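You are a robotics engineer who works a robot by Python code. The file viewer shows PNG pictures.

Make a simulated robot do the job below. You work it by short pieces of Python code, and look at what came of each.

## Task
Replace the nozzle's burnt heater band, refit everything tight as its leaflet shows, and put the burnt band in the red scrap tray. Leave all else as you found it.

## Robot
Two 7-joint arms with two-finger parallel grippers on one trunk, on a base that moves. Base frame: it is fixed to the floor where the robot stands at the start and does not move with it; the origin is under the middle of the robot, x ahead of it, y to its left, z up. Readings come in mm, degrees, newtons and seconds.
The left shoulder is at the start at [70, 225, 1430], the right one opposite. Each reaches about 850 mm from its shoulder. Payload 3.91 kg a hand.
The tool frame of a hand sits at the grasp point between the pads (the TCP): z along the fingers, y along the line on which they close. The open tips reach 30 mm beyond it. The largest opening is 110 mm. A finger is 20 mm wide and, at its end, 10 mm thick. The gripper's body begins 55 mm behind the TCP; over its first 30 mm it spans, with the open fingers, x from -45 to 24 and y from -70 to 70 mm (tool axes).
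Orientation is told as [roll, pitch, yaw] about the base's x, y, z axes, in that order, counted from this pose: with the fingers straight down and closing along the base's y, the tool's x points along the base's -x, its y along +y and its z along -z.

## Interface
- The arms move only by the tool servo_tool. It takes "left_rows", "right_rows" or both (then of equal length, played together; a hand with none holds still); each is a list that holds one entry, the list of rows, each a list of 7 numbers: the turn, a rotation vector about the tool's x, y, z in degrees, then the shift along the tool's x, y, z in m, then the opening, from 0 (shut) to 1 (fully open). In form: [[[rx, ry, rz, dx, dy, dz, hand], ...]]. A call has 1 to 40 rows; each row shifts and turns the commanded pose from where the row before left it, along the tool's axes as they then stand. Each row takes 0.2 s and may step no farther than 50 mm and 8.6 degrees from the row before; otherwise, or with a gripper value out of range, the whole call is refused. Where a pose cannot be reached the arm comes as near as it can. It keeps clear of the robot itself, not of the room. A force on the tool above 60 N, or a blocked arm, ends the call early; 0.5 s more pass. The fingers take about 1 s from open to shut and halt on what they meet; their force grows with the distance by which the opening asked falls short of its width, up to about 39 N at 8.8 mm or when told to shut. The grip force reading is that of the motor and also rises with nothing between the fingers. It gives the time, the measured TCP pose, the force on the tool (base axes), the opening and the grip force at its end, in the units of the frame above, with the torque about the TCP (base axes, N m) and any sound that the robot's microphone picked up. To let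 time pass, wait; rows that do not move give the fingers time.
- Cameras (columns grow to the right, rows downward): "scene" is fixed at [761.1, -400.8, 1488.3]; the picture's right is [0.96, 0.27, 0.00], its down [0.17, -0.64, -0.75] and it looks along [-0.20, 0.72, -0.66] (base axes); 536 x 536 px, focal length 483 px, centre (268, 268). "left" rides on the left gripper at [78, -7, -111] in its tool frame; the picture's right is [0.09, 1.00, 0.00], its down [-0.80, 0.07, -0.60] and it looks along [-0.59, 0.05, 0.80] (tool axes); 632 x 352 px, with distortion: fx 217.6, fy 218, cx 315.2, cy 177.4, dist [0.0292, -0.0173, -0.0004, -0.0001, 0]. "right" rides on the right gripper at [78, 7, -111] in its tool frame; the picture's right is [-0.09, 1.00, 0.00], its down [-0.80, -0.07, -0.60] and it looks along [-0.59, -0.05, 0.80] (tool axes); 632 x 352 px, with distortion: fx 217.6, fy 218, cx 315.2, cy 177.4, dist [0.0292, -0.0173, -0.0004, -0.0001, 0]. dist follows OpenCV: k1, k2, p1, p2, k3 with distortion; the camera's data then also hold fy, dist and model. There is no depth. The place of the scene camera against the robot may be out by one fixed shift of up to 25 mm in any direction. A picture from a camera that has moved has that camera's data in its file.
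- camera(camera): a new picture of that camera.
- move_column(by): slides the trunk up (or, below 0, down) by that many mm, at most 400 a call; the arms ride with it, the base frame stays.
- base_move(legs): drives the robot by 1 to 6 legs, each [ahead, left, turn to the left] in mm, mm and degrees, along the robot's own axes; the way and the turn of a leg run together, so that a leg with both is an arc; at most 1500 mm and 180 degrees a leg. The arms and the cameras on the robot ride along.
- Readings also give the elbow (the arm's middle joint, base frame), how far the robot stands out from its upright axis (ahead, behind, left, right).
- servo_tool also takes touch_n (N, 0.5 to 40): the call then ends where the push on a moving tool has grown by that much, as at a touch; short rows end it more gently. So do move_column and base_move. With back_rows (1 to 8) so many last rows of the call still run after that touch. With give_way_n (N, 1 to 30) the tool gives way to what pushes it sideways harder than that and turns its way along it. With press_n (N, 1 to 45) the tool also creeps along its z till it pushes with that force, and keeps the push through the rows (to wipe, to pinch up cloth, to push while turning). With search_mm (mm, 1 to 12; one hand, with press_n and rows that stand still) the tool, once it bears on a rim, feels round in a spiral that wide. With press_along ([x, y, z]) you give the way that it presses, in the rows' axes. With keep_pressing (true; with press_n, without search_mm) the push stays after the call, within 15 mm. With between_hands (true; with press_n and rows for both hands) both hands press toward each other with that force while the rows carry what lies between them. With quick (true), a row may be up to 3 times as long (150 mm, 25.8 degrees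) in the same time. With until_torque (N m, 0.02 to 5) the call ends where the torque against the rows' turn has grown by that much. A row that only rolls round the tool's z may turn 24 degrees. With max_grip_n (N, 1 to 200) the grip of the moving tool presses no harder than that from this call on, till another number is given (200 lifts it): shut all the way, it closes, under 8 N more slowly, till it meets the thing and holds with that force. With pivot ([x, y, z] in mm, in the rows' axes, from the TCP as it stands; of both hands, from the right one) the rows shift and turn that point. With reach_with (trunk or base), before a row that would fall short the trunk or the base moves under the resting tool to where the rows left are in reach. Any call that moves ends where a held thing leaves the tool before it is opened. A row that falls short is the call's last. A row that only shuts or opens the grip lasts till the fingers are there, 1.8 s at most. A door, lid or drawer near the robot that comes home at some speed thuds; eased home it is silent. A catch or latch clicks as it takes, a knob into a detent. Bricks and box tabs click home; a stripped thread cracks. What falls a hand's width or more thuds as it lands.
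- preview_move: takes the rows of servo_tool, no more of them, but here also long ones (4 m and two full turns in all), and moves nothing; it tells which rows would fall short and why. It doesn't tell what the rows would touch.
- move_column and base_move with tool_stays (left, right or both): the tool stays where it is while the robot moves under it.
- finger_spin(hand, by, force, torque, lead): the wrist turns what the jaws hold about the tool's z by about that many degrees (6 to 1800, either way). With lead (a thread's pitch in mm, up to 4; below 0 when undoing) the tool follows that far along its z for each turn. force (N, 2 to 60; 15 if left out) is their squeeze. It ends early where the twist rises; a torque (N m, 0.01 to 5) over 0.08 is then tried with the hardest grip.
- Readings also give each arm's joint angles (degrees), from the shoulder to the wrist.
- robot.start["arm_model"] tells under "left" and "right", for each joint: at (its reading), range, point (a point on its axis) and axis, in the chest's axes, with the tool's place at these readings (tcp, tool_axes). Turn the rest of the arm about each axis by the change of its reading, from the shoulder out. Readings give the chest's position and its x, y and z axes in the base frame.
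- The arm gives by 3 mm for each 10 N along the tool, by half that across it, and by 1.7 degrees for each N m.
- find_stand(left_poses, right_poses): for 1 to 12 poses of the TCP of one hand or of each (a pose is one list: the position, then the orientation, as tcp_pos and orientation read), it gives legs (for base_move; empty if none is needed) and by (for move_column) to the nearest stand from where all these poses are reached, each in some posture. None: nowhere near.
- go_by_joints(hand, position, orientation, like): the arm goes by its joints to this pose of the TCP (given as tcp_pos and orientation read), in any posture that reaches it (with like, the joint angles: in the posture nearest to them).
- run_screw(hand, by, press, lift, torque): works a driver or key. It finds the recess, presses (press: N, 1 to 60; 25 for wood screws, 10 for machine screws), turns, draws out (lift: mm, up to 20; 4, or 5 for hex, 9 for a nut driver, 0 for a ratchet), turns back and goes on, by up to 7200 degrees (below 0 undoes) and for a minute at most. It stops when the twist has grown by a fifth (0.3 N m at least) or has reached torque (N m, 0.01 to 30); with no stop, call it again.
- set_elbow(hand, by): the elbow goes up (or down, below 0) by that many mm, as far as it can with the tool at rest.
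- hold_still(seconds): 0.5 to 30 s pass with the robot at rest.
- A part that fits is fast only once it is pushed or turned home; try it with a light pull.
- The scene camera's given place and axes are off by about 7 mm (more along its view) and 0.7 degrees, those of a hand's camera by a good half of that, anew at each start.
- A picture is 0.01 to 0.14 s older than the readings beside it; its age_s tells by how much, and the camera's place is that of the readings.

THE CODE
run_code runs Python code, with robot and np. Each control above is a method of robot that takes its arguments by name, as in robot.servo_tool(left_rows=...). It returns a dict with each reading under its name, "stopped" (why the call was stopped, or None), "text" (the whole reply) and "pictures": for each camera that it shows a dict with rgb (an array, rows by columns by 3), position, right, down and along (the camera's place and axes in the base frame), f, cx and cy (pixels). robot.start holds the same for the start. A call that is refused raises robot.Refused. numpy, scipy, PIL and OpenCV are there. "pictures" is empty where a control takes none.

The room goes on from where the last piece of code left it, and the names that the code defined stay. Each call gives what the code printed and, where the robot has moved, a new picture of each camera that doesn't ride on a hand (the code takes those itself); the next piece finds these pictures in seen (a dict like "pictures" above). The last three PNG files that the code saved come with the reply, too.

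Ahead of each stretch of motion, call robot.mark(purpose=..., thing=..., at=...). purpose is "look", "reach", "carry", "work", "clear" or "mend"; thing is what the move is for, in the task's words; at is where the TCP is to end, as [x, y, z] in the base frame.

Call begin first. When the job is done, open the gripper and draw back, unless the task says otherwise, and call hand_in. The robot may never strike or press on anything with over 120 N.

Request:
begin()

```text
The code runs in /workdir/runs/start0.
t: 0.0
left_tcp_pos: [376.4, 347.9, 1118.2]
left_orientation: [-0.1, 0.0, 0.0]
left_wrist_force: [0.7, -0.6, -0.3]
left_moment: [0.01, 0.02, 0.01]
left_grip_width: 110.4
left_grip_force: 0.2
left_joint angles: [-35.6, 120.6, 12.2, 121.7, -54.4, 7.4, 137.0]
left_elbow: [175.6, 479.6, 1547.9]
right_tcp_pos: [369.9, -58.0, 1058.5]
right_orientation: [0.0, 0.1, 0.0]
right_wrist_force: [-0.2, 0.2, -0.4]
right_moment: [0.0, 0.05, -0.02]
right_grip_width: 109.9
right_grip_force: 0.0
right_joint angles: [-3.1, 2.1, -29.3, 116.3, 0.8, -112.5, 28.6]
right_elbow: [70.1, -228.8, 1129.9]
trunk travel left (down, up): [-925.0, 15.0]
robot x, y, heading: [0.1, -0.3, -0.2]
stands out: [428.0, 265.0, 564.0, 295.0]
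chest position: [3.4, 3.6, 1430.7]
chest axes: [[1.0, 0.0, -0.0028], [0.0, 1.0, -0.0015], [0.0028, 0.0015, 1.0]]
at 0 s; pictures: scene
```

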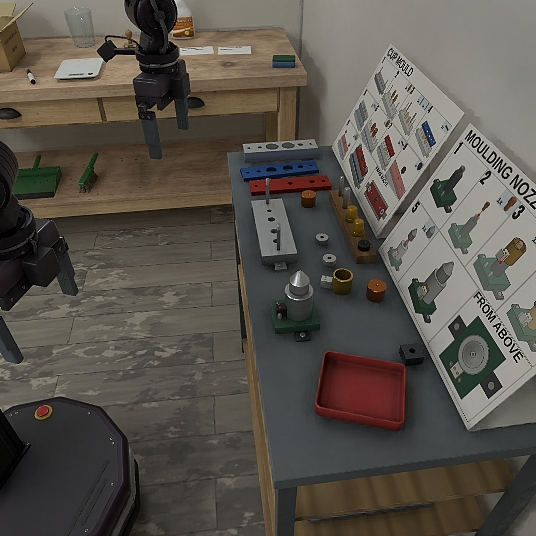

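```python
from PIL import Image
import numpy as np, cv2
print(robot.start.keys())
for k,v in robot.start.items():
    if k not in ('pictures','text'): print(k, v)
p=robot.start['pictures']['scene']
print({k:v for k,v in p.items() if k!='rgb'})
im=Image.fromarray(p['rgb'])
im.resize((1608,1608),Image.LANCZOS).save('scene_big.png')
for c in ('left','right'):
    r=robot.camera(camera=c)
    q=r['pictures'][c]
    print({k:v for k,v in q.items() if k!='rgb'})
    Image.fromarray(q['rgb']).resize((1264,704),Image.LANCZOS).save(c+'.png')
```

```text
dict_keys(['stopped', 'text', 't', 'left_tcp_pos', 'left_orientation', 'left_wrist_force', 'left_moment', 'left_grip_width', 'left_grip_force', 'left_joint angles', 'left_elbow', 'right_tcp_pos', 'right_orientation', 'right_wrist_force', 'right_moment', 'right_grip_width', 'right_grip_force', 'right_joint angles', 'right_elbow', 'trunk travel left (down, up)', 'robot x, y, heading', 'stands out', 'chest position', 'chest axes', 'pictures', 'arm_model'])
stopped None
t 0.0
left_tcp_pos [376.4, 347.9, 1118.2]
left_orientation [-0.1, 0.0, 0.0]
left_wrist_force [0.7, -0.6, -0.3]
left_moment [0.01, 0.02, 0.01]
left_grip_width 110.4
left_grip_force 0.2
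left_joint angles [-35.6, 120.6, 12.2, 121.7, -54.4, 7.4, 137.0]
left_elbow [175.6, 479.6, 1547.9]
right_tcp_pos [369.9, -58.0, 1058.5]
right_orientation [0.0, 0.1, 0.0]
right_wrist_force [-0.2, 0.2, -0.4]
right_moment [0.0, 0.05, -0.02]
right_grip_width 109.9
right_grip_force 0.0
right_joint angles [-3.1, 2.1, -29.3, 116.3, 0.8, -112.5, 28.6]
right_elbow [70.1, -228.8, 1129.9]
trunk travel left (down, up) [-925.0, 15.0]
robot x, y, heading [0.1, -0.3, -0.2]
stands out [428.0, 265.0, 564.0, 295.0]
chest position [3.4, 3.6, 1430.7]
chest axes [[1.0, 0.0, -0.0028], [0.0, 1.0, -0.0015], [0.0028, 0.0015, 1.0]]
arm_model {'left': {'at': [-35.59, 120.55, 12.16, 121.73, -54.44, 7.37, 137.01], 'range': [[-66.0, 170.0], [-23.0, 147.0], [-147.0, 147.0], [2.0, 144.0], [-84.0, 84.0], [-115.0, 115.0], [-172.0, 172.0]], 'point': [[66.0, 152.8, 0.6], [66.0, 222.8, 0.7], [92.5, 300.3, 38.1], [172.4, 478.9, 117.0], [361.3, 337.6, -44.2], [368.7, 344.3, -118.5], [369.0, 344.4, -173.5]], 'axis': [[0.0, -1.0, -0.0015], [0.8149, 0.0009, -0.5797], [-0.2947, -0.8605, -0.4155], [-0.3164, 0.4981, -0.8073], [-0.7248, -0.676, -0.133], [-0.6819, 0.7315, -0.0017], [-0.0046, -0.002, 1.0]], 'slides': [False, False, False, False, False, False, False], 'tcp': [369.6, 344.7, -308.5], 'tool_axes': [[-1.0, 0.0, -0.0046], [-0.0001, 1.0, 0.002], [0.0046, 0.002, -1.0]]}, 'right': {'at': [-3.11, 2.14, -29.33, 116.34, 0.83, -112.47, 28.64], 'range': [[-66.0, 170.0], [-23.0, 147.0], [-147.0, 147.0], [2.0, 144.0], [-84.0, 84.0], [-115.0, 115.0], [-172.0, 172.0]], 'point': [[66.0, -157.2, 0.1], [66.0, -227.2, 0.0], [61.4, -230.4, -89.8], [67.9, -228.1, -300.6], [303.4, -94.8, -208.8], [364.1, -61.7, -179.8], [364.3, -61.6, -234.8]], 'axis': [[0.0, -1.0, -0.0015], [-0.9987, -0.0001, 0.0515], [-0.0515, -0.0358, -0.998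], [0.4909, -0.8712, 0.0059], [0.3398, 0.1852, -0.9221], [0.4792, -0.8777, 0.0004], [0.0046, 0.0021, -1.0]], 'slides': [False, False, False, False, False, False, False], 'tcp': [365.0, -61.3, -369.8], 'tool_axes': [[-1.0, 0.0, -0.0046], [0.0, 1.0, 0.0021], [0.0046, 0.0021, -1.0]]}}
{'position': array([ 761.1, -400.8, 1488.3]), 'right': array([0.9642, 0.265 , 0.    ]), 'down': array([ 0.175 , -0.6369, -0.7508]), 'along': array([-0.199 ,  0.7239, -0.6605]), 'f': 482.9, 'cx': 268.0, 'cy': 268.0, 'age_s': 0.015}
{'position': array([ 298.2,  340.6, 1229. ]), 'right': array([-0.0872,  0.9962, -0.0017]), 'down': array([0.8008, 0.0711, 0.5947]), 'along': array([ 0.5926,  0.0506, -0.8039]), 'f': 217.6, 'cx': 315.2, 'cy': 177.4, 'fy': 218.0, 'dist': array([ 0.0292, -0.0173, -0.0004, -0.0001,  0.    ]), 'model': 'radial', 'age_s': 0.042}
{'position': array([ 291.6,  -50.5, 1169.6]), 'right': array([ 0.0873,  0.9962, -0.0026]), 'down': array([ 0.8016, -0.0687,  0.594 ]), 'along': array([ 0.5915, -0.054 , -0.8044]), 'f': 217.6, 'cx': 315.2, 'cy': 177.4, 'fy': 218.0, 'dist': array([ 0.0292, -0.0173, -0.0004, -0.0001,  0.    ]), 'model': 'radial', 'age_s': 0.023}
at 0 s; pictures: scene_big.png, left.png, right.png
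```

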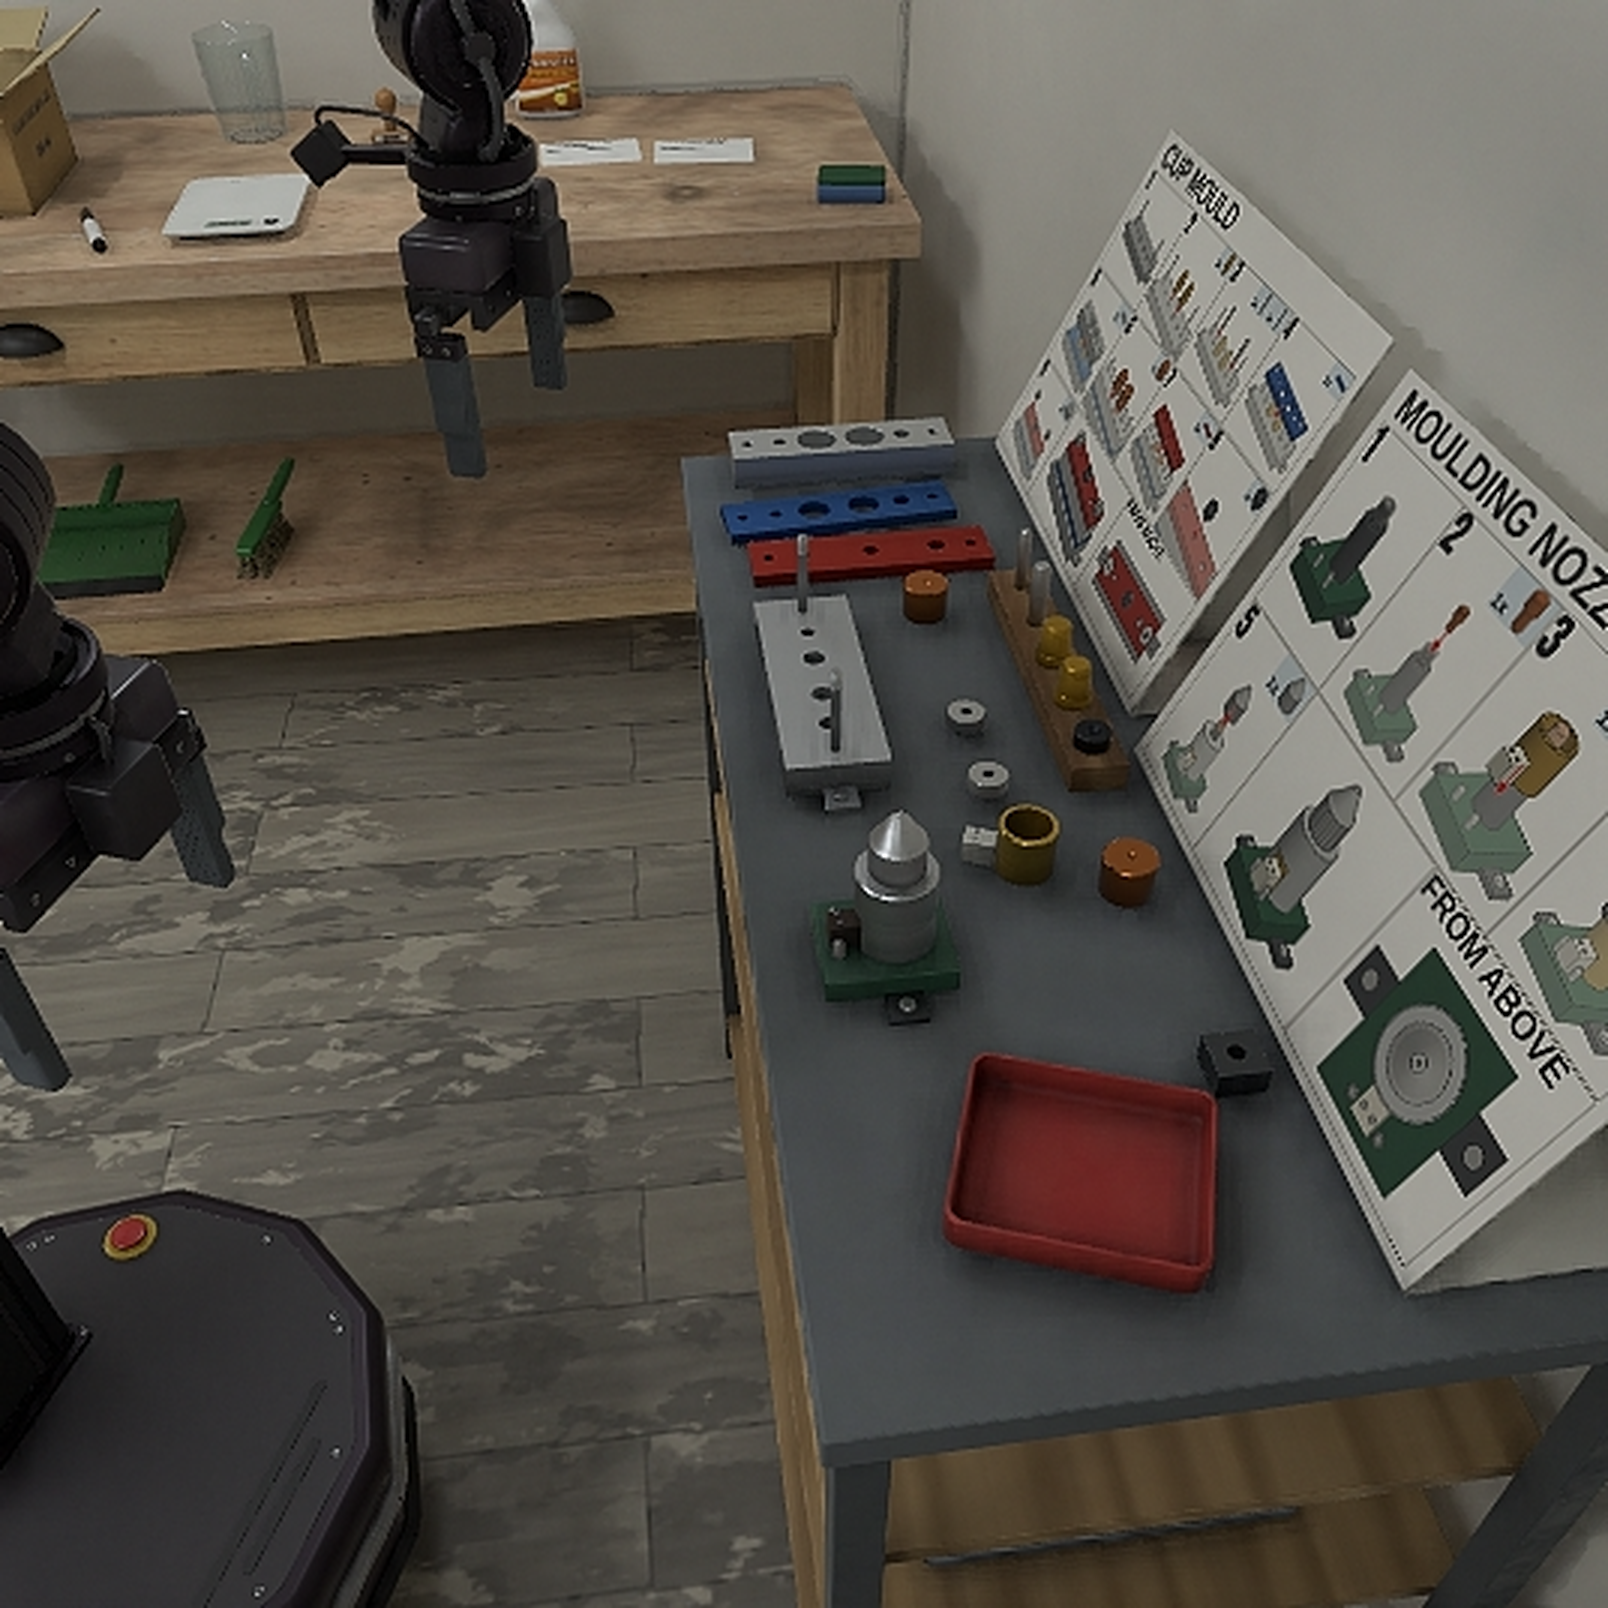

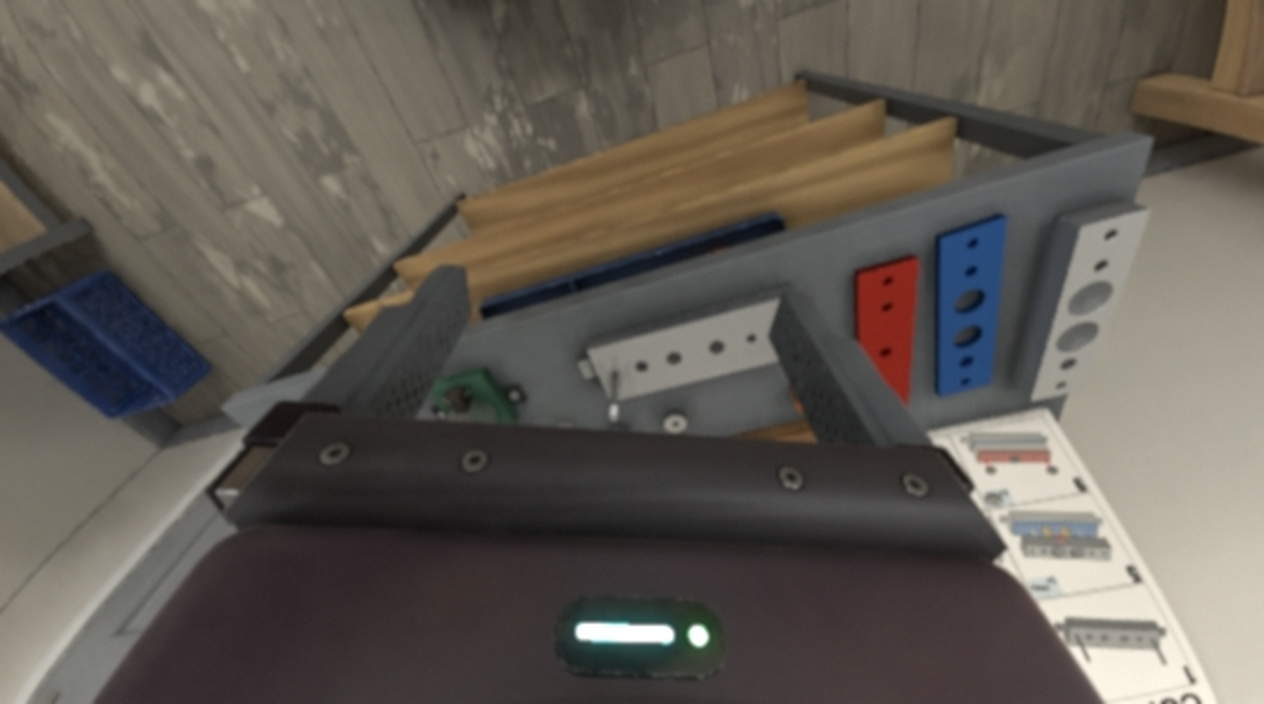

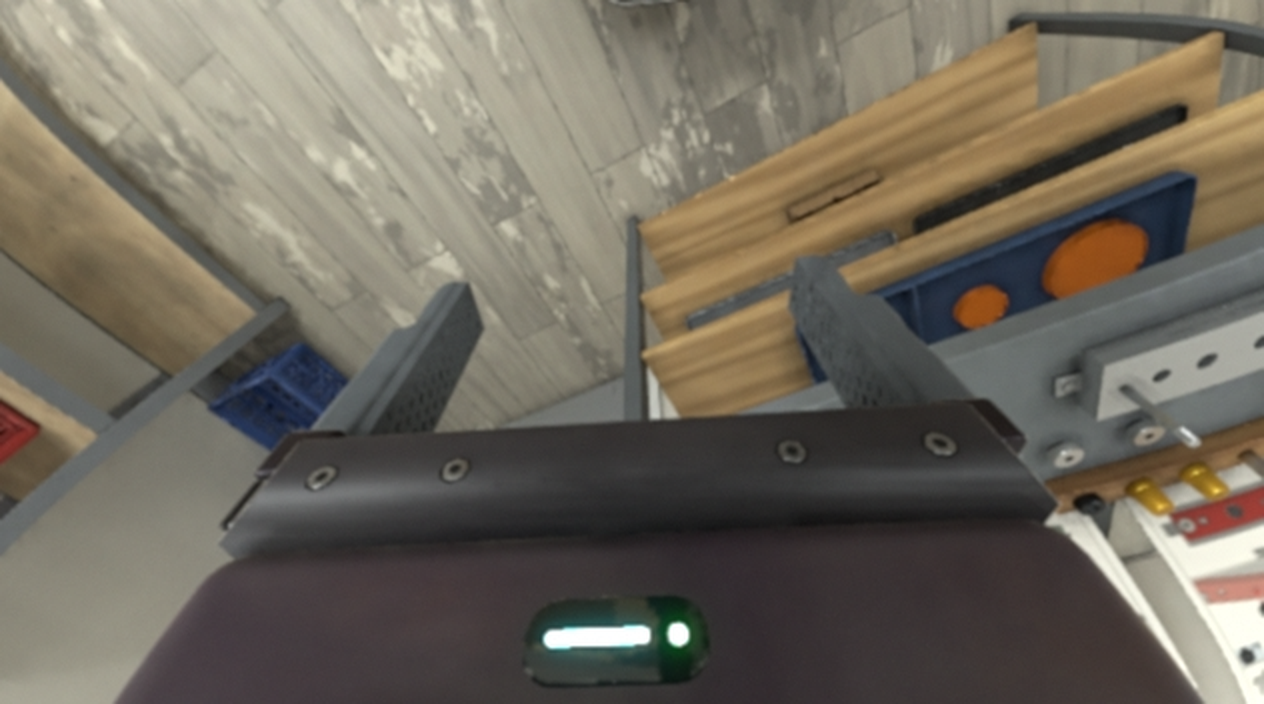

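```python
def avg(cam,n=8):
    ims=[];q=None
    for i in range(n):
        q=robot.camera(camera=cam)['pictures'][cam]
        ims.append(q['rgb'].astype(float))
    q=dict(q); q['rgb']=np.clip(np.mean(ims,0),0,255).astype(np.uint8); q['std']=np.std(ims,0).mean()
    return q
S0=avg('scene',8)
print(S0['std'])
def crop(q,x0,y0,x1,y1,s,name,gamma=1.0):
    a=q['rgb'] if isinstance(q,dict) else q
    a=(255*(a/255.)**gamma).astype(np.uint8)
    im=Image.fromarray(a).crop((x0,y0,x1,y1)).resize(((x1-x0)*s,(y1-y0)*s),Image.BICUBIC)
    im.save(name)
crop(S0,370,110,536,440,5,'a.png',0.8)
crop(S0,255,220,405,350,9,'b.png',0.7)
```

```text
0.6883787432483944
at 0 s; pictures: a.png, b.png
```

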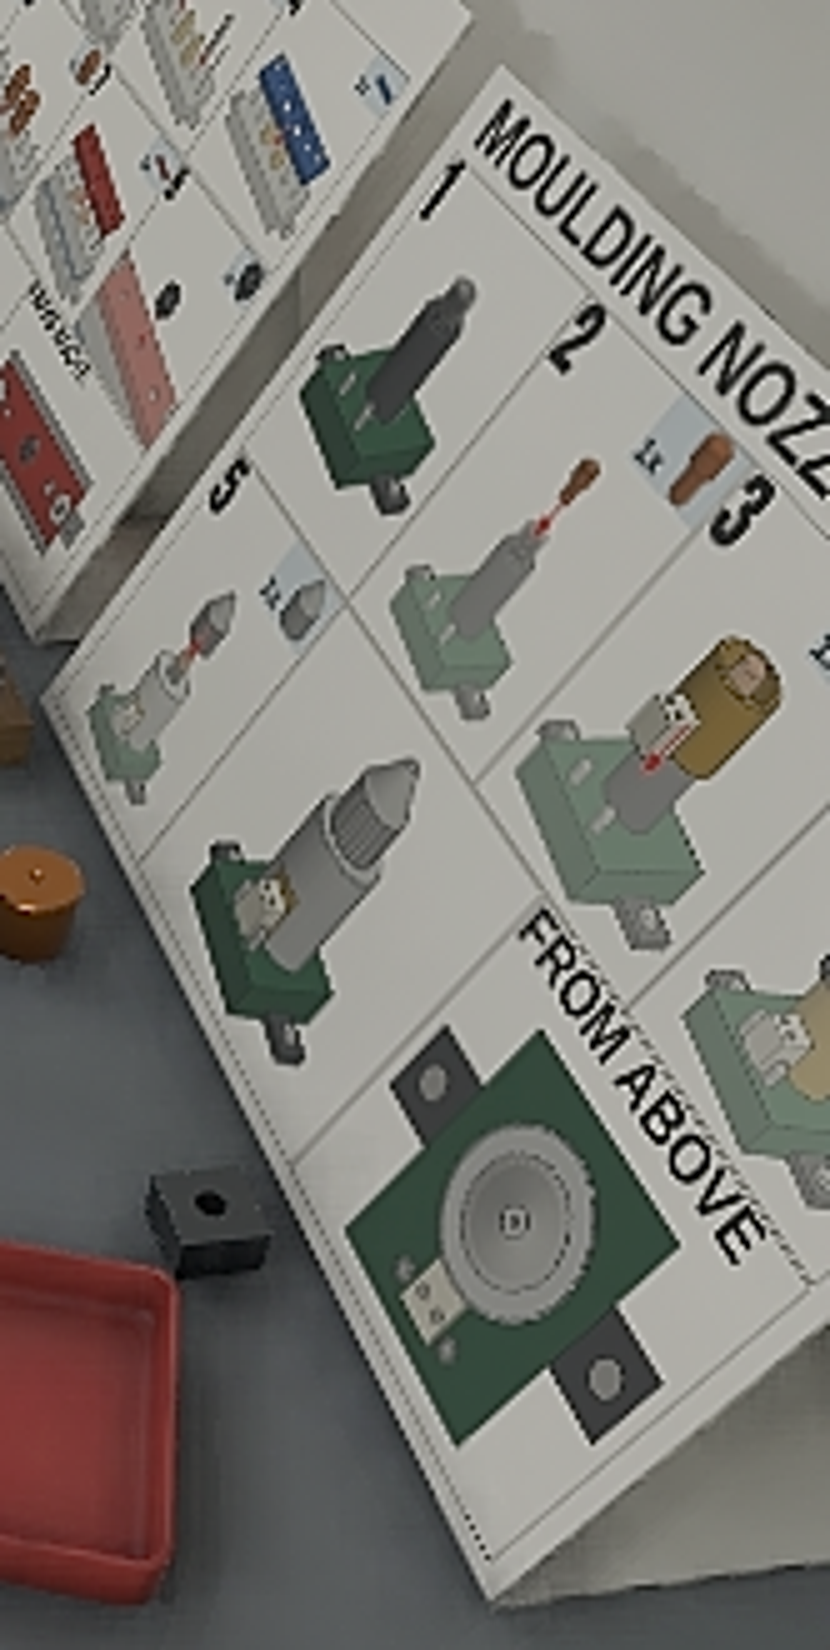

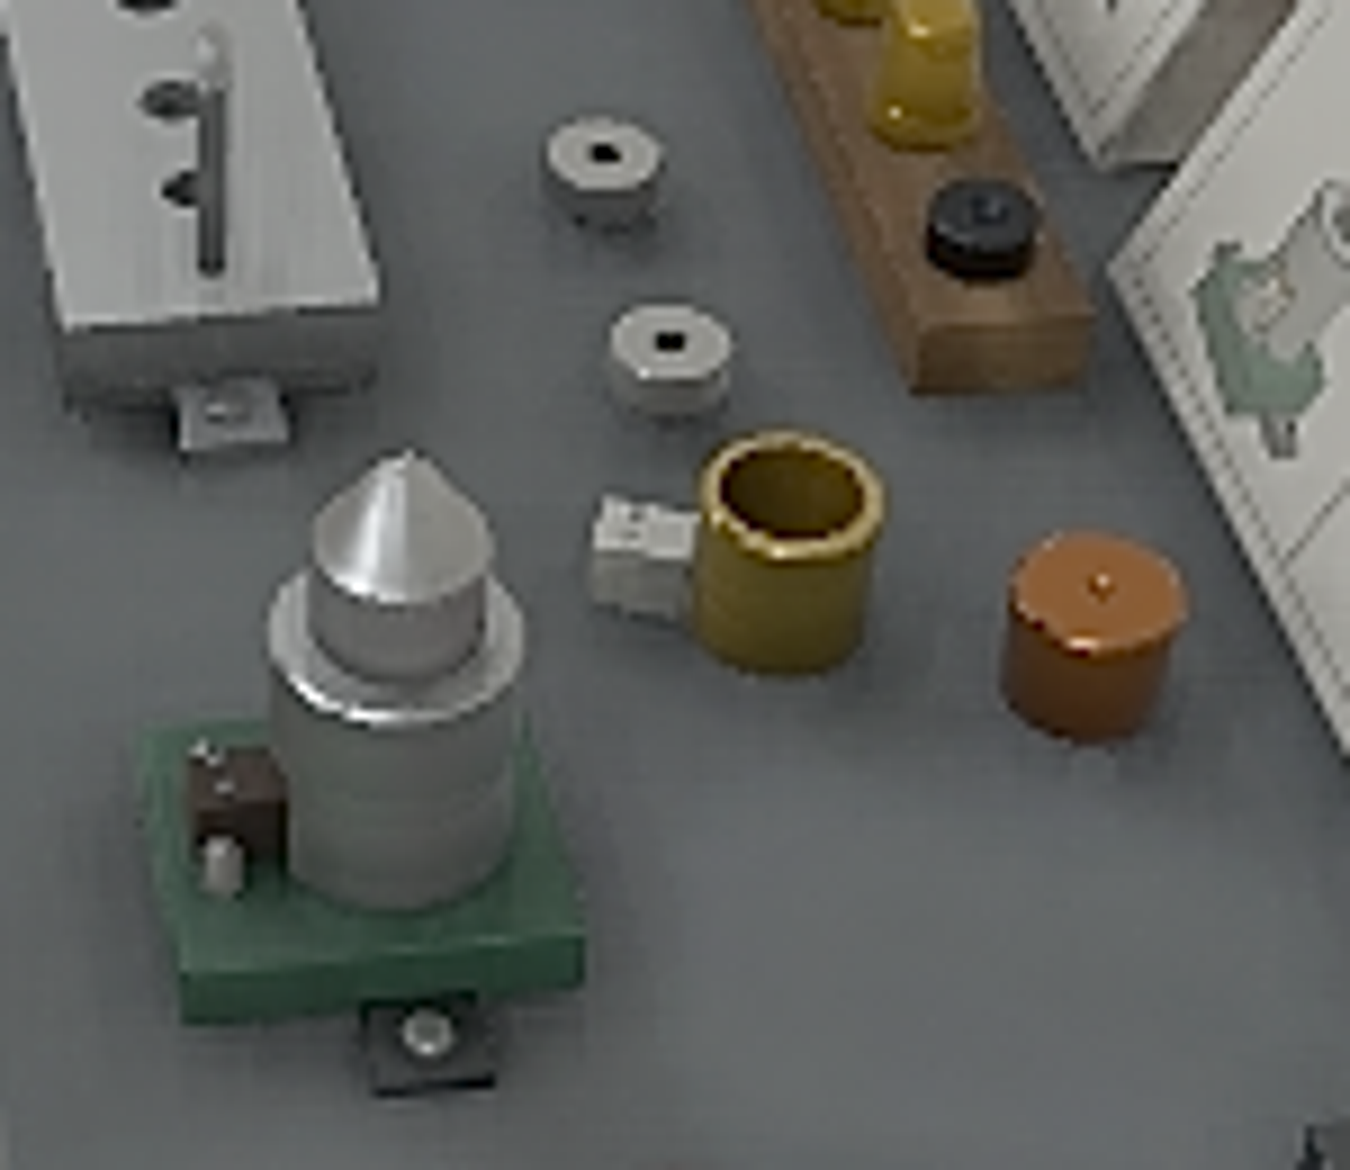

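```python
from scipy.spatial.transform import Rotation as Rot
def ray(q,u,v):
    if 'dist' in q and q['dist'] is not None:
        K=np.array([[q['f'],0,q['cx']],[0,q['fy'],q['cy']],[0,0,1]])
        x,y=cv2.undistortPoints(np.array([[[u,v]]],float),K,np.array(q['dist'],float))[0,0]
    else:
        x=(u-q['cx'])/q['f']; y=(v-q['cy'])/q['f']
    d=x*np.array(q['right'])+y*np.array(q['down'])+np.array(q['along'])
    return np.array(q['position'],float),d/np.linalg.norm(d)
def proj(q,P):
    P=np.atleast_2d(np.array(P,float))-q['position']
    c=np.stack([P@q['right'],P@q['down'],P@q['along']],1)
    if 'dist' in q and q['dist'] is not None:
        K=np.array([[q['f'],0,q['cx']],[0,q['fy'],q['cy']],[0,0,1]])
        uv=cv2.projectPoints(c,np.zeros(3),np.zeros(3),K,np.array(q['dist'],float))[0][:,0]
    else:
        uv=np.stack([q['f']*c[:,0]/c[:,2]+q['cx'],q['f']*c[:,1]/c[:,2]+q['cy']],1)
    return uv
def onz(q,u,v,z):
    o,d=ray(q,u,v); return o+d*(z-o[2])/d[2]
def tri(obs):
    A=np.zeros((3,3));b=np.zeros(3)
    rs=[ray(*o) for o in obs]
    for o,d in rs:
        M=np.eye(3)-np.outer(d,d);A+=M;b+=M@o
    P=np.linalg.solve(A,b)
    return P.round(1),[round(float(np.linalg.norm(np.cross(P-o,d))),1) for o,d in rs]
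L0=avg('left',4);R0=avg('right',4)
np.set_printoptions(suppress=True,precision=2,linewidth=150)
print('pin top',tri([(S0,835/3,672/3),(L0,614/2,412/2),(R0,1190/2,437/2)]))
print('nut far',tri([(S0,966/3,711/3),(L0,675/2,424/2),(R0,1146/2,433/2)]))
print('nut near',tri([(S0,988/3,774/3),(R0,1067/2,456/2)]))
print('table corner',tri([(S0,682/3,459/3),(L0,1151/2,140/2)]))
print('screw',tri([(S0,841/3,797/3),(R0,1068/2,385/2)]))
print('hole',tri([(S0,814/3,657/3),(L0,716/2,347/2),(R0,1260/2,341/2)]))
print('redhole',tri([(S0,870/3,549/3),(L0,885/2,352/2)]))
```

```text
pin top (array([577.6, 348.6, 934.9]), [8.0, 3.5, 6.0])
nut far (array([656.1, 422.9, 864.2]), [8.5, 5.3, 5.9])
nut near (array([681.9, 360. , 861.1]), [7.2, 7.2])
table corner (array([328. , 759.9, 839.6]), [6.7, 6.7])
screw (array([589.4, 321.7, 852.7]), [8.4, 8.4])
hole (array([538.4, 445. , 873.8]), [8.7, 4.0, 6.1])
redhole (array([540. , 623.5, 856.6]), [6.0, 6.0])
at 0 s; pictures: none, as the robot has not moved
```

```python
ZT=843
def B(u,v): return 255+u/9-0.5,220+v/9-0.5
for n,(u,v,z) in {'corner near':(824/3,1446/3,ZT),'corner far':(682/3,459/3,ZT),'edge r':(1608/3,1336/3,ZT),
 'green bl':(*B(186,1022),ZT),'green br':(*B(582,985),ZT),'lug':(*B(428,1035),ZT+5),
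 'band bottom front':(*B(780,672),ZT),'copper':(*B(1087,742),ZT),'black':(1240/3,1092/3,ZT),
 'tray1':(980/3,1055/3,ZT+25),'tray2':(1220/3,1093/3,ZT+25),'tray3':(1208/3,1275/3,ZT+25),'tray4':(945/3,1225/3,ZT+25),
 'leaf bl':(1135/3,750/3,ZT),'leaf br':(1405/3,1292/3,ZT),'leaf2 br':(1135/3,715/3,ZT),'leaf2 bl':(995/3,440/3,ZT)}.items():
    print(n,onz(S0,u,v,z))
# rectified top view
def topview(q,x0,x1,y0,y1,z,s,name,gamma=0.8):
    xs=np.arange(x1,x0,-1/s); ys=np.arange(y1,y0,-1/s)
    X,Y=np.meshgrid(xs,ys,indexing='ij')
    uv=proj(q,np.stack([X.ravel(),Y.ravel(),np.full(X.size,z)],1)).reshape(*X.shape,2).astype(np.float32)
    im=cv2.remap(q['rgb'],uv[...,0],uv[...,1],cv2.INTER_CUBIC)
    im=(255*(im/255.)**gamma).astype(np.uint8).copy()
    for x in range(int(np.ceil(x0/100))*100,x1,100):
        r=int((x1-x)*s); cv2.line(im,(0,r),(im.shape[1],r),(0,255,255),1); cv2.putText(im,str(x),(2,r-2),0,0.5,(255,255,0),1)
    for y in range(int(np.ceil(y0/100))*100,y1,100):
        c=int((y1-y)*s); cv2.line(im,(c,0),(c,im.shape[0]),(0,255,255),1); cv2.putText(im,str(y),(c+2,14),0,0.5,(255,255,0),1)
    Image.fromarray(im).save(name)
topview(S0,450,1150,-200,700,ZT,1.5,'a.png')
```

```text
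corner near [ 690.84 -111.48  843.  ]
corner far [329.91 742.25 843.  ]
edge r [1037.07   38.32  843.  ]
green bl [624.6  143.16 843.  ]
green br [697.23 173.02 843.  ]
lug [671.49 148.13 848.  ]
band bottom front [721.13 270.6  843.  ]
copper [785.98 266.87 843.  ]
black [861.49 138.74 843.  ]
tray1 [720.66 105.86 868.  ]
tray2 [847.44 114.36 868.  ]
tray3 [848.04   4.28 868.  ]
tray4 [722.77  -2.22 868.  ]
leaf bl [776.18 423.72 843.  ]
leaf br [944.75  36.72 843.  ]
leaf2 br [772.18 464.23 843.  ]
leaf2 bl [602.67 855.83 843.  ]
at 0 s; pictures: a.png
```

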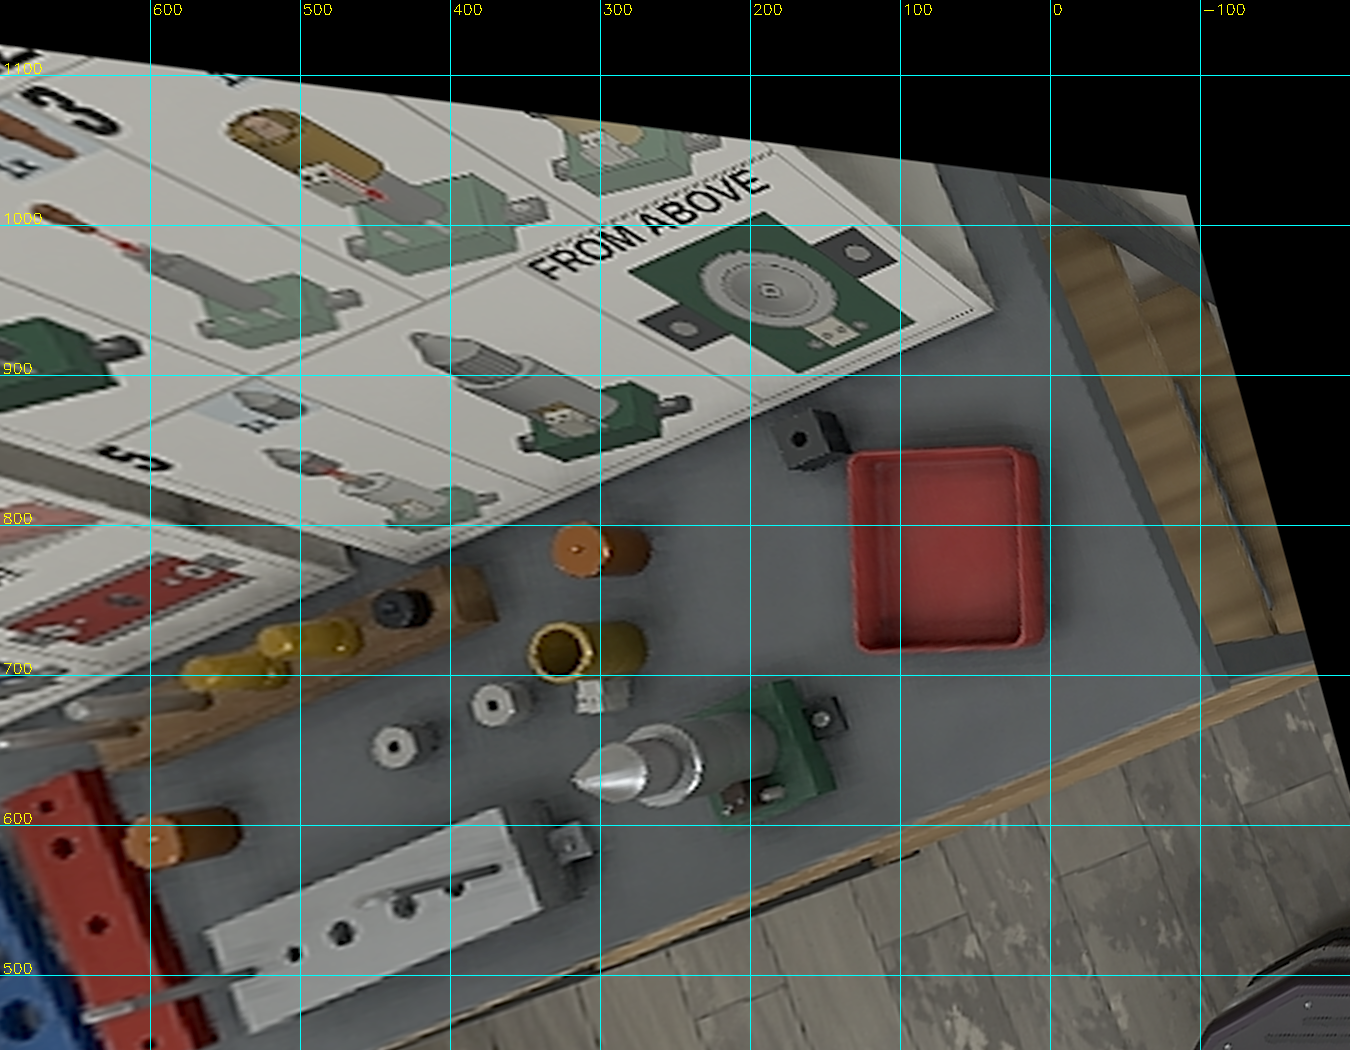

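```python
N=np.array([np.cos(np.radians(23)),np.sin(np.radians(23)),0]);T=np.array([-N[1],N[0],0])
lp=[[655,195,940,0,0,23],[655,195,1060,0,0,23]]
rp=[[655,195,900,0,0,23],[655,195,1040,0,0,23],[718,288,885,0,0,0],[785,55,890,0,0,23],[760,180,900,0,0,23]]
r=robot.find_stand(left_poses=lp,right_poses=rp); print(r['text'])
print(onz(S0,385/3,1330/3,230),onz(S0,385/3,1330/3,300),onz(S0,415/3,1400/3,100))
AM=robot.start['arm_model']
def fk(hand,q):
    m=AM[hand];R=np.eye(3);p=np.zeros(3);pts=[]
    for a,pt,ax,qi in zip(m['at'],m['point'],m['axis'],q):
        pt=np.array(pt);ax=np.array(ax)/np.linalg.norm(ax)
        pts.append(R@pt+p)
        Ri=Rot.from_rotvec(ax*np.radians(qi-a)).as_matrix()
        p=p+R@(pt-Ri@pt);R=R@Ri
    return R@np.array(m['tcp'])+p,R@np.array(m['tool_axes']).T,pts
for h in ('left','right'):
    _,_,pts=fk(h,AM[h]['at']);print([round(np.linalg.norm(pts[i+1]-pts[i])) for i in range(6)])
```

```text
legs: [[225.0, 150.0, 0.0], [0.0, 0.0, 15.0]]
by: -300.0
[202.37 160.19 230.  ] [233.45 128.98 300.  ] [208.42 158.77 100.  ]
[70, 90, 211, 286, 75, 55]
[70, 90, 211, 286, 75, 55]
at 0 s; pictures: scene
```

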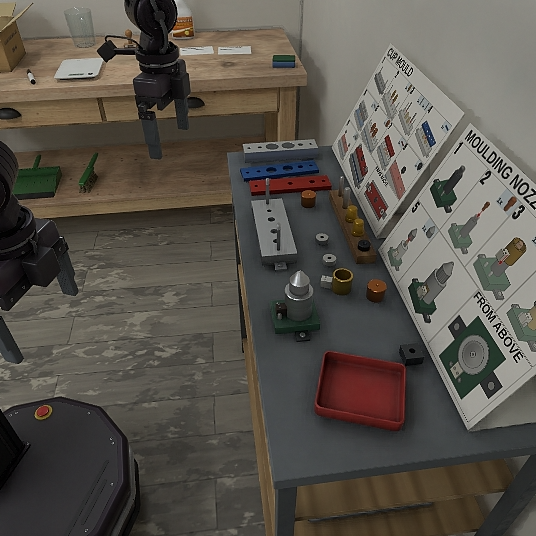

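```python
from scipy.optimize import least_squares
R0T=np.diag([-1.,1,-1])
def ori2R(o): return Rot.from_euler('xyz',o,degrees=True).as_matrix()@R0T
def R2ori(R): return Rot.from_matrix(R@R0T.T).as_euler('xyz',degrees=True)
def ik(hand,P,Rm,chest,head,q0):
    Rc=Rot.from_euler('z',head,degrees=True).as_matrix()
    p=Rc.T@(np.array(P,float)-chest);Rr=Rc.T@Rm
    rg=np.array(AM[hand]['range']);q0=np.clip(q0,rg[:,0]+1,rg[:,1]-1)
    def f(q):
        t,R,_=fk(hand,q)
        return np.r_[t-p,Rot.from_matrix(R@Rr.T).as_rotvec()*300,(q-q0)*0.02]
    s=least_squares(f,q0,bounds=(rg[:,0],rg[:,1]))
    e=f(s.x);el=Rc@fk(hand,s.x)[2][3]+chest
    return s.x.round(0),round(np.linalg.norm(e[:6]),1),el.round(0)
for n,t,zc in [(235,-60,1250),(250,-40,1230),(250,-40,1300)]:
    chest=n*N+t*T+np.array([0,0,zc]);print('---',n,t,zc)
    for h,ps in (('left',lp),('right',rp)):
        q=np.array(AM[h]['at'])
        for p in ps:
            q,e,el=ik(h,p[:3],ori2R(p[3:]),chest,23,q);print(h,p,q,e,el)
```

```text
--- 235 -60 1250
left [655, 195, 940, 0, 0, 23] [-66. 147.  59. 117. -53.   9. 172.] 117.2 [ 378.  499. 1348.]
left [655, 195, 1060, 0, 0, 23] [-66. 147.  77. 113. -71.  18. 172.] 92.3 [ 378.  497. 1354.]
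right [655, 195, 900, 0, 0, 23] [  13.   -7.  -29.   99.    1. -114.   29.] 0.0 [448. -73. 965.]
right [655, 195, 1040, 0, 0, 23] [  17.   -9.  -28.  108.   -0. -115.   29.] 84.8 [461. -55. 973.]
right [718, 288, 885, 0, 0, 0] [  32.  -16.  -28.   67.   10. -103.   45.] 0.0 [ 505.    4. 1017.]
right [785, 55, 890, 0, 0, 23] [  16.   -3.   -1.   95.   -7. -111.    8.] 0.0 [477. -93. 967.]
right [760, 180, 900, 0, 0, 23] [  24.   -8.  -16.   84.   -3. -110.   21.] 0.0 [499. -47. 988.]
--- 250 -40 1230
left [655, 195, 940, 0, 0, 23] [-66. 147.  62. 118. -54.  10. 172.] 123.0 [ 384.  523. 1329.]
left [655, 195, 1060, 0, 0, 23] [-66. 147.  81. 114. -72.  19. 172.] 103.3 [ 384.  521. 1335.]
right [655, 195, 900, 0, 0, 23] [   9.   -5.  -27.  106.    0. -115.   28.] 11.4 [443. -64. 939.]
right [655, 195, 1040, 0, 0, 23] [  13.   -7.  -27.  115.   -0. -115.   28.] 102.9 [454. -50. 944.]
right [718, 288, 885, 0, 0, 0] [  29.  -13.  -28.   76.    9. -108.   45.] 0.0 [507.  11. 985.]
right [785, 55, 890, 0, 0, 23] [  14.   -0.   -1.  101.   -0. -115.    2.] 1.1 [480. -83. 944.]
right [760, 180, 900, 0, 0, 23] [  22.   -6.  -16.   91.    3. -114.   15.] 0.0 [502. -38. 962.]
--- 250 -40 1300
left [655, 195, 940, 0, 0, 23] [-66. 147.  53. 120. -45.   5. 172.] 147.0 [ 384.  525. 1396.]
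left [655, 195, 1060, 0, 0, 23] [-66. 147.  70. 116. -62.  14. 172.] 111.7 [ 384.  522. 1402.]
right [655, 195, 900, 0, 0, 23] [   7.   -3.  -28.   99.    1. -107.   27.] 0.0 [ 434.  -77. 1005.]
right [655, 195, 1040, 0, 0, 23] [  10.   -5.  -27.  111.   -0. -115.   28.] 57.7 [ 447.  -59. 1011.]
right [718, 288, 885, 0, 0, 0] [ 26. -13. -28.  68.  10. -98.  44.] 0.0 [ 496.    6. 1048.]
right [785, 55, 890, 0, 0, 23] [  11.   -2.    1.   94.   -8. -105.    7.] 0.0 [ 461.  -85. 1009.]
right [760, 180, 900, 0, 0, 23] [  19.   -6.  -15.   84.   -4. -104.   19.] 0.0 [ 486.  -44. 1024.]
at 0 s; pictures: none, as the robot has not moved
```

```python
def _rod(ax,a):
    x,y,z=ax;K=np.array([[0,-z,y],[z,0,-x],[-y,x,0]]);return np.eye(3)+np.sin(a)*K+(1-np.cos(a))*K@K
AMn={h:dict(at=np.array(m['at']),pt=np.array(m['point']),ax=np.array(m['axis'])/np.linalg.norm(m['axis'],axis=1)[:,None],tcp=np.array(m['tcp']),Rt=np.array(m['tool_axes']).T,rg=np.array(m['range'])) for h,m in AM.items()}
def fkJ(hand,q):
    m=AMn[hand];R=np.eye(3);p=np.zeros(3);pts=[];axs=[]
    for i in range(7):
        pt=m['pt'][i];ax=m['ax'][i]
        pts.append(R@pt+p);axs.append(R@ax)
        Ri=_rod(ax,np.radians(q[i]-m['at'][i]))
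        p=p+R@(pt-Ri@pt);R=R@Ri
    t=R@m['tcp']+p;pts=np.array(pts);axs=np.array(axs)
    J=np.vstack([np.cross(axs,t-pts).T,axs.T*300])*np.pi/180
    return t,R@m['Rt'],pts,J
def ik2(hand,P,Rm,chest,head,q0,center=0.0,it=60):
    Rc=Rot.from_euler('z',head,degrees=True).as_matrix()
    p=Rc.T@(np.array(P,float)-chest);Rr=Rc.T@Rm;rg=AMn[hand]['rg'];q=np.array(q0,float)
    for k in range(it):
        t,R,pts,J=fkJ(hand,q)
        e=np.r_[p-t,Rot.from_matrix(Rr@R.T).as_rotvec()*300]
        W=np.ones(7)
        for _ in range(2):
            Jw=J*W;Ji=(Jw.T@np.linalg.inv(Jw@Jw.T+0.05*np.eye(6)))*W[:,None]
            dq=Ji@e
            if center and k<it-8:
                g=np.exp(-(q-rg[:,0])/15)-np.exp(-(rg[:,1]-q)/15)
                dq=dq+(np.eye(7)-Ji@J)@g*center
            hit=((q+dq)<rg[:,0])|((q+dq)>rg[:,1])
            if not hit.any():break
            W[hit]=0.05
        s=np.abs(dq).max()
        if s>15:dq*=15/s
        q=np.clip(q+dq,rg[:,0],rg[:,1])
    t,R,pts,J=fkJ(hand,q);e=np.r_[p-t,Rot.from_matrix(Rr@R.T).as_rotvec()*300]
    return q.round(0),round(float(np.linalg.norm(e)),1),round(float(np.minimum(q-rg[:,0],rg[:,1]-q).min())),(pts[3]+[0,0,chest[2]]).round(0)
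rng=np.random.default_rng(0)
def best(hand,p,chest,head,n=8):
    rg=AMn[hand]['rg'];out=[]
    for i in range(n):
        s=ik2(hand,p[:3],ori2R(p[3:]),chest,head,rng.uniform(rg[:,0],rg[:,1])*0.7,center=15)
        if s[1]<1.5 and not any(np.abs(s[0]-o[0]).max()<15 for o in out):out.append(s)
    return sorted(out,key=lambda s:-s[2])
import time;t0=time.time()
for n,t,zc in [(230,-50,1430),(230,-50,1300)]:
    chest=n*N+t*T+np.array([0,0,zc]);print('---',n,t,zc)
    for h,ps in (('left',lp),('right',rp)):
        for p in ps:
            print(h,p)
            for s in best(h,p,chest,23)[:3]:print('    ',s)
print(time.time()-t0)
```

```text
--- 230 -50 1430
left [655, 195, 940, 0, 0, 23]
     (array([ 15.,  -8., -27.,  73., -35., -90.,  63.]), 0.0, 15, array([ 162.,  172., 1150.]))
     (array([ 64.,   3., -97.,  63., -70., -19., 148.]), 0.0, 14, array([ 336.,  220., 1298.]))
     (array([ 13.,  -9., -35.,  75.,  20., -90.,  17.]), 0.0, 14, array([ 148.,  164., 1147.]))
left [655, 195, 1060, 0, 0, 23]
     (array([  86.,    6., -106.,   81.,  -74.,   -1.,  166.]), 0.0, 6, array([ 365.,  234., 1406.]))
     (array([  19.,   -6.,  -40.,   90.,   23., -110.,   18.]), 0.0, 5, array([ 176.,  180., 1154.]))
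right [655, 195, 900, 0, 0, 23]
     (array([ 19.,  -0., -27.,  67., -54., -80.,  79.]), 0.0, 23, array([ 179., -216., 1152.]))
     (array([ 14.,  -2., -25.,  71., -38., -83.,  62.]), 0.0, 21, array([ 157., -207., 1144.]))
     (array([  9.,  -7., -29.,  74.,  19., -85.,  11.]), 0.0, 16, array([ 131., -181., 1140.]))
right [655, 195, 1040, 0, 0, 23]
     (array([  85.,   14., -107.,   86.,  -71.,   -4.,  163.]), 0.0, 9, array([ 360., -282., 1397.]))
     (array([  11.,   -4.,  -29.,   95.,    6., -108.,   24.]), 0.0, 7, array([ 143., -194., 1141.]))
     (array([  10.,   -9.,  -22.,   95.,  -15., -108.,   38.]), 0.0, 7, array([ 134., -173., 1142.]))
right [718, 288, 885, 0, 0, 0]
     (array([ 40., -16., -26.,  26., -15., -68.,  67.]), 0.0, 7, array([ 264., -134., 1224.]))
     (array([ 57., -22., 142.,   4.,  33.,  49., -92.]), 0.0, 1, array([ 296., -126., 1265.]))
right [785, 55, 890, 0, 0, 23]
     (array([ 18.,   6.,  -4.,  64., -41., -79.,  42.]), 0.0, 29, array([ 180., -257., 1153.]))
     (array([ 62.,  27., -98.,  58., -59., -10., 120.]), 0.0, 25, array([ 310., -344., 1300.]))
     (array([ 14.,   1.,  -2.,  68.,  -8., -83.,  10.]), 0.0, 24, array([ 161., -229., 1145.]))
right [760, 180, 900, 0, 0, 23]
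     (array([ 31.,  -0., -21.,  49., -44., -74.,  61.]), 0.0, 23, array([ 239., -218., 1184.]))
     (array([ 58.,   5., -81.,  36., -66., -23., 114.]), 0.0, 18, array([ 322., -235., 1273.]))
     (array([ 23.,  -8., -15.,  56.,   7., -81.,  10.]), 0.0, 15, array([ 202., -179., 1166.]))
--- 230 -50 1300
left [655, 195, 940, 0, 0, 23]
     (array([  88.,    6., -106.,   82.,  -74.,    0.,  167.]), 0.0, 5, array([ 366.,  235., 1284.]))
     (array([  19.,   -6.,  -40.,   91.,   21., -111.,   19.]), 0.0, 4, array([ 178.,  179., 1025.]))
     (array([  16.,   -9.,  -34.,   92.,    6., -111.,   29.]), 0.0, 4, array([ 165.,  167., 1022.]))
left [655, 195, 1060, 0, 0, 23]
     (array([100.,   8., -98.,  88., -84.,  10., 170.]), 0.0, 0, array([ 362.,  246., 1350.]))
right [655, 195, 900, 0, 0, 23]
     (array([  83.,   14., -107.,   85.,  -71.,   -5.,  161.]), 0.0, 11, array([ 359., -281., 1258.]))
     (array([  11.,   -5.,  -28.,   94.,    3., -106.,   26.]), 0.0, 9, array([ 139., -192., 1011.]))
     (array([  13.,   -2.,  -35.,   93.,   22., -107.,   13.]), 0.0, 8, array([ 151., -206., 1012.]))
right [655, 195, 1040, 0, 0, 23]
     (array([ 106.,   15., -109.,   97.,  -73.,   14.,  171.]), 0.0, 1, array([ 350., -288., 1377.]))
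right [718, 288, 885, 0, 0, 0]
     (array([ 35., -15., -17.,  56., -40., -94.,  86.]), 0.0, 8, array([ 245., -142., 1075.]))
     (array([ 31., -16., -27.,  61.,  12., -95.,  42.]), 0.0, 7, array([ 227., -136., 1063.]))
     (array([ 73.,  -9., -90.,  36., -78., -12., 156.]), 0.0, 6, array([ 346., -162., 1213.]))
right [785, 55, 890, 0, 0, 23]
     (array([  15.,   -3.,    3.,   89.,  -18., -104.,   15.]), 0.0, 11, array([ 162., -210., 1016.]))
     (array([  16.,    4.,  -13.,   88.,   30., -105.,  -18.]), 0.0, 10, array([ 169., -243., 1018.]))
right [760, 180, 900, 0, 0, 23]
     (array([  24.,   -5.,  -22.,   77.,   21., -102.,    2.]), 0.0, 13, array([ 205., -192., 1036.]))
     (array([  23.,   -8.,  -11.,   78.,  -17., -102.,   29.]), 0.0, 13, array([ 200., -179., 1035.]))
7.953360557556152
at 0 s; pictures: none, as the robot has not moved
```

```python
chest=240*N+30*T+np.array([0,0,1430])
q=np.array(AM['right']['at'])
for p in rp:
    s=ik2('right',p[:3],ori2R(p[3:]),chest,23,q);q=s[0];print(p,s)
robot.mark(purpose="reach",thing="nozzle cap",at=[572,212,1058])
r=robot.base_move(legs=[[230,77,23.2]]);print(r['text'])
R1=avg('right',4);L1=avg('left',4)
crop(R1,0,0,632,352,2,'right.png');crop(L1,0,0,632,352,2,'left.png')
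```

```text
[655, 195, 900, 0, 0, 23] (array([  2.,  -1., -18.,  84.,  -0., -87.,  18.]), 0.0, 22, array([  98., -217., 1131.]))
[655, 195, 1040, 0, 0, 23] (array([   4.,   -1.,  -18.,  104.,    0., -109.,   18.]), 0.0, 6, array([ 109., -213., 1133.]))
[718, 288, 885, 0, 0, 0] (array([ 25., -11., -18.,  50.,   9., -77.,  36.]), 0.0, 12, array([ 208., -163., 1173.]))
[785, 55, 890, 0, 0, 23] (array([ 13.,   4.,   8.,  70., -15., -83.,   6.]), 0.0, 27, array([ 153., -249., 1143.]))
[760, 180, 900, 0, 0, 23] (array([ 18.,  -1.,  -7.,  65.,  -7., -83.,  15.]), 0.0, 22, array([ 179., -216., 1152.]))
t: 2.2
left_tcp_pos: [412.7, 589.9, 1120.2]
left_orientation: [-0.2, -0.1, 23.5]
left_wrist_force: [-0.2, 0.1, 0.2]
left_moment: [0.0, 0.0, -0.01]
left_grip_width: 110.4
left_grip_force: 0.1
left_joint angles: [-35.4, 120.5, 12.1, 121.9, -54.5, 7.4, 137.0]
left_elbow: [180.4, 633.7, 1545.5]
right_tcp_pos: [570.8, 214.7, 1059.0]
right_orientation: [-0.1, 0.0, 23.6]
right_wrist_force: [-0.9, -0.1, 0.5]
right_moment: [0.0, 0.0, 0.02]
right_grip_width: 109.9
right_grip_force: 0.0
right_joint angles: [-3.2, 2.2, -29.3, 116.5, 0.8, -112.6, 28.7]
right_elbow: [363.7, -55.7, 1128.9]
trunk travel left (down, up): [-925.0, 15.0]
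robot x, y, heading: [211.2, 119.8, 24.1]
stands out: [426.0, 265.0, 563.0, 296.0]
chest position: [212.0, 123.7, 1429.9]
chest axes: [[0.9165, 0.4001, -0.0012], [-0.4001, 0.9165, -0.0005], [0.0009, 0.0009, 1.0]]
at 2 s; pictures: scene, right.png, left.png
```

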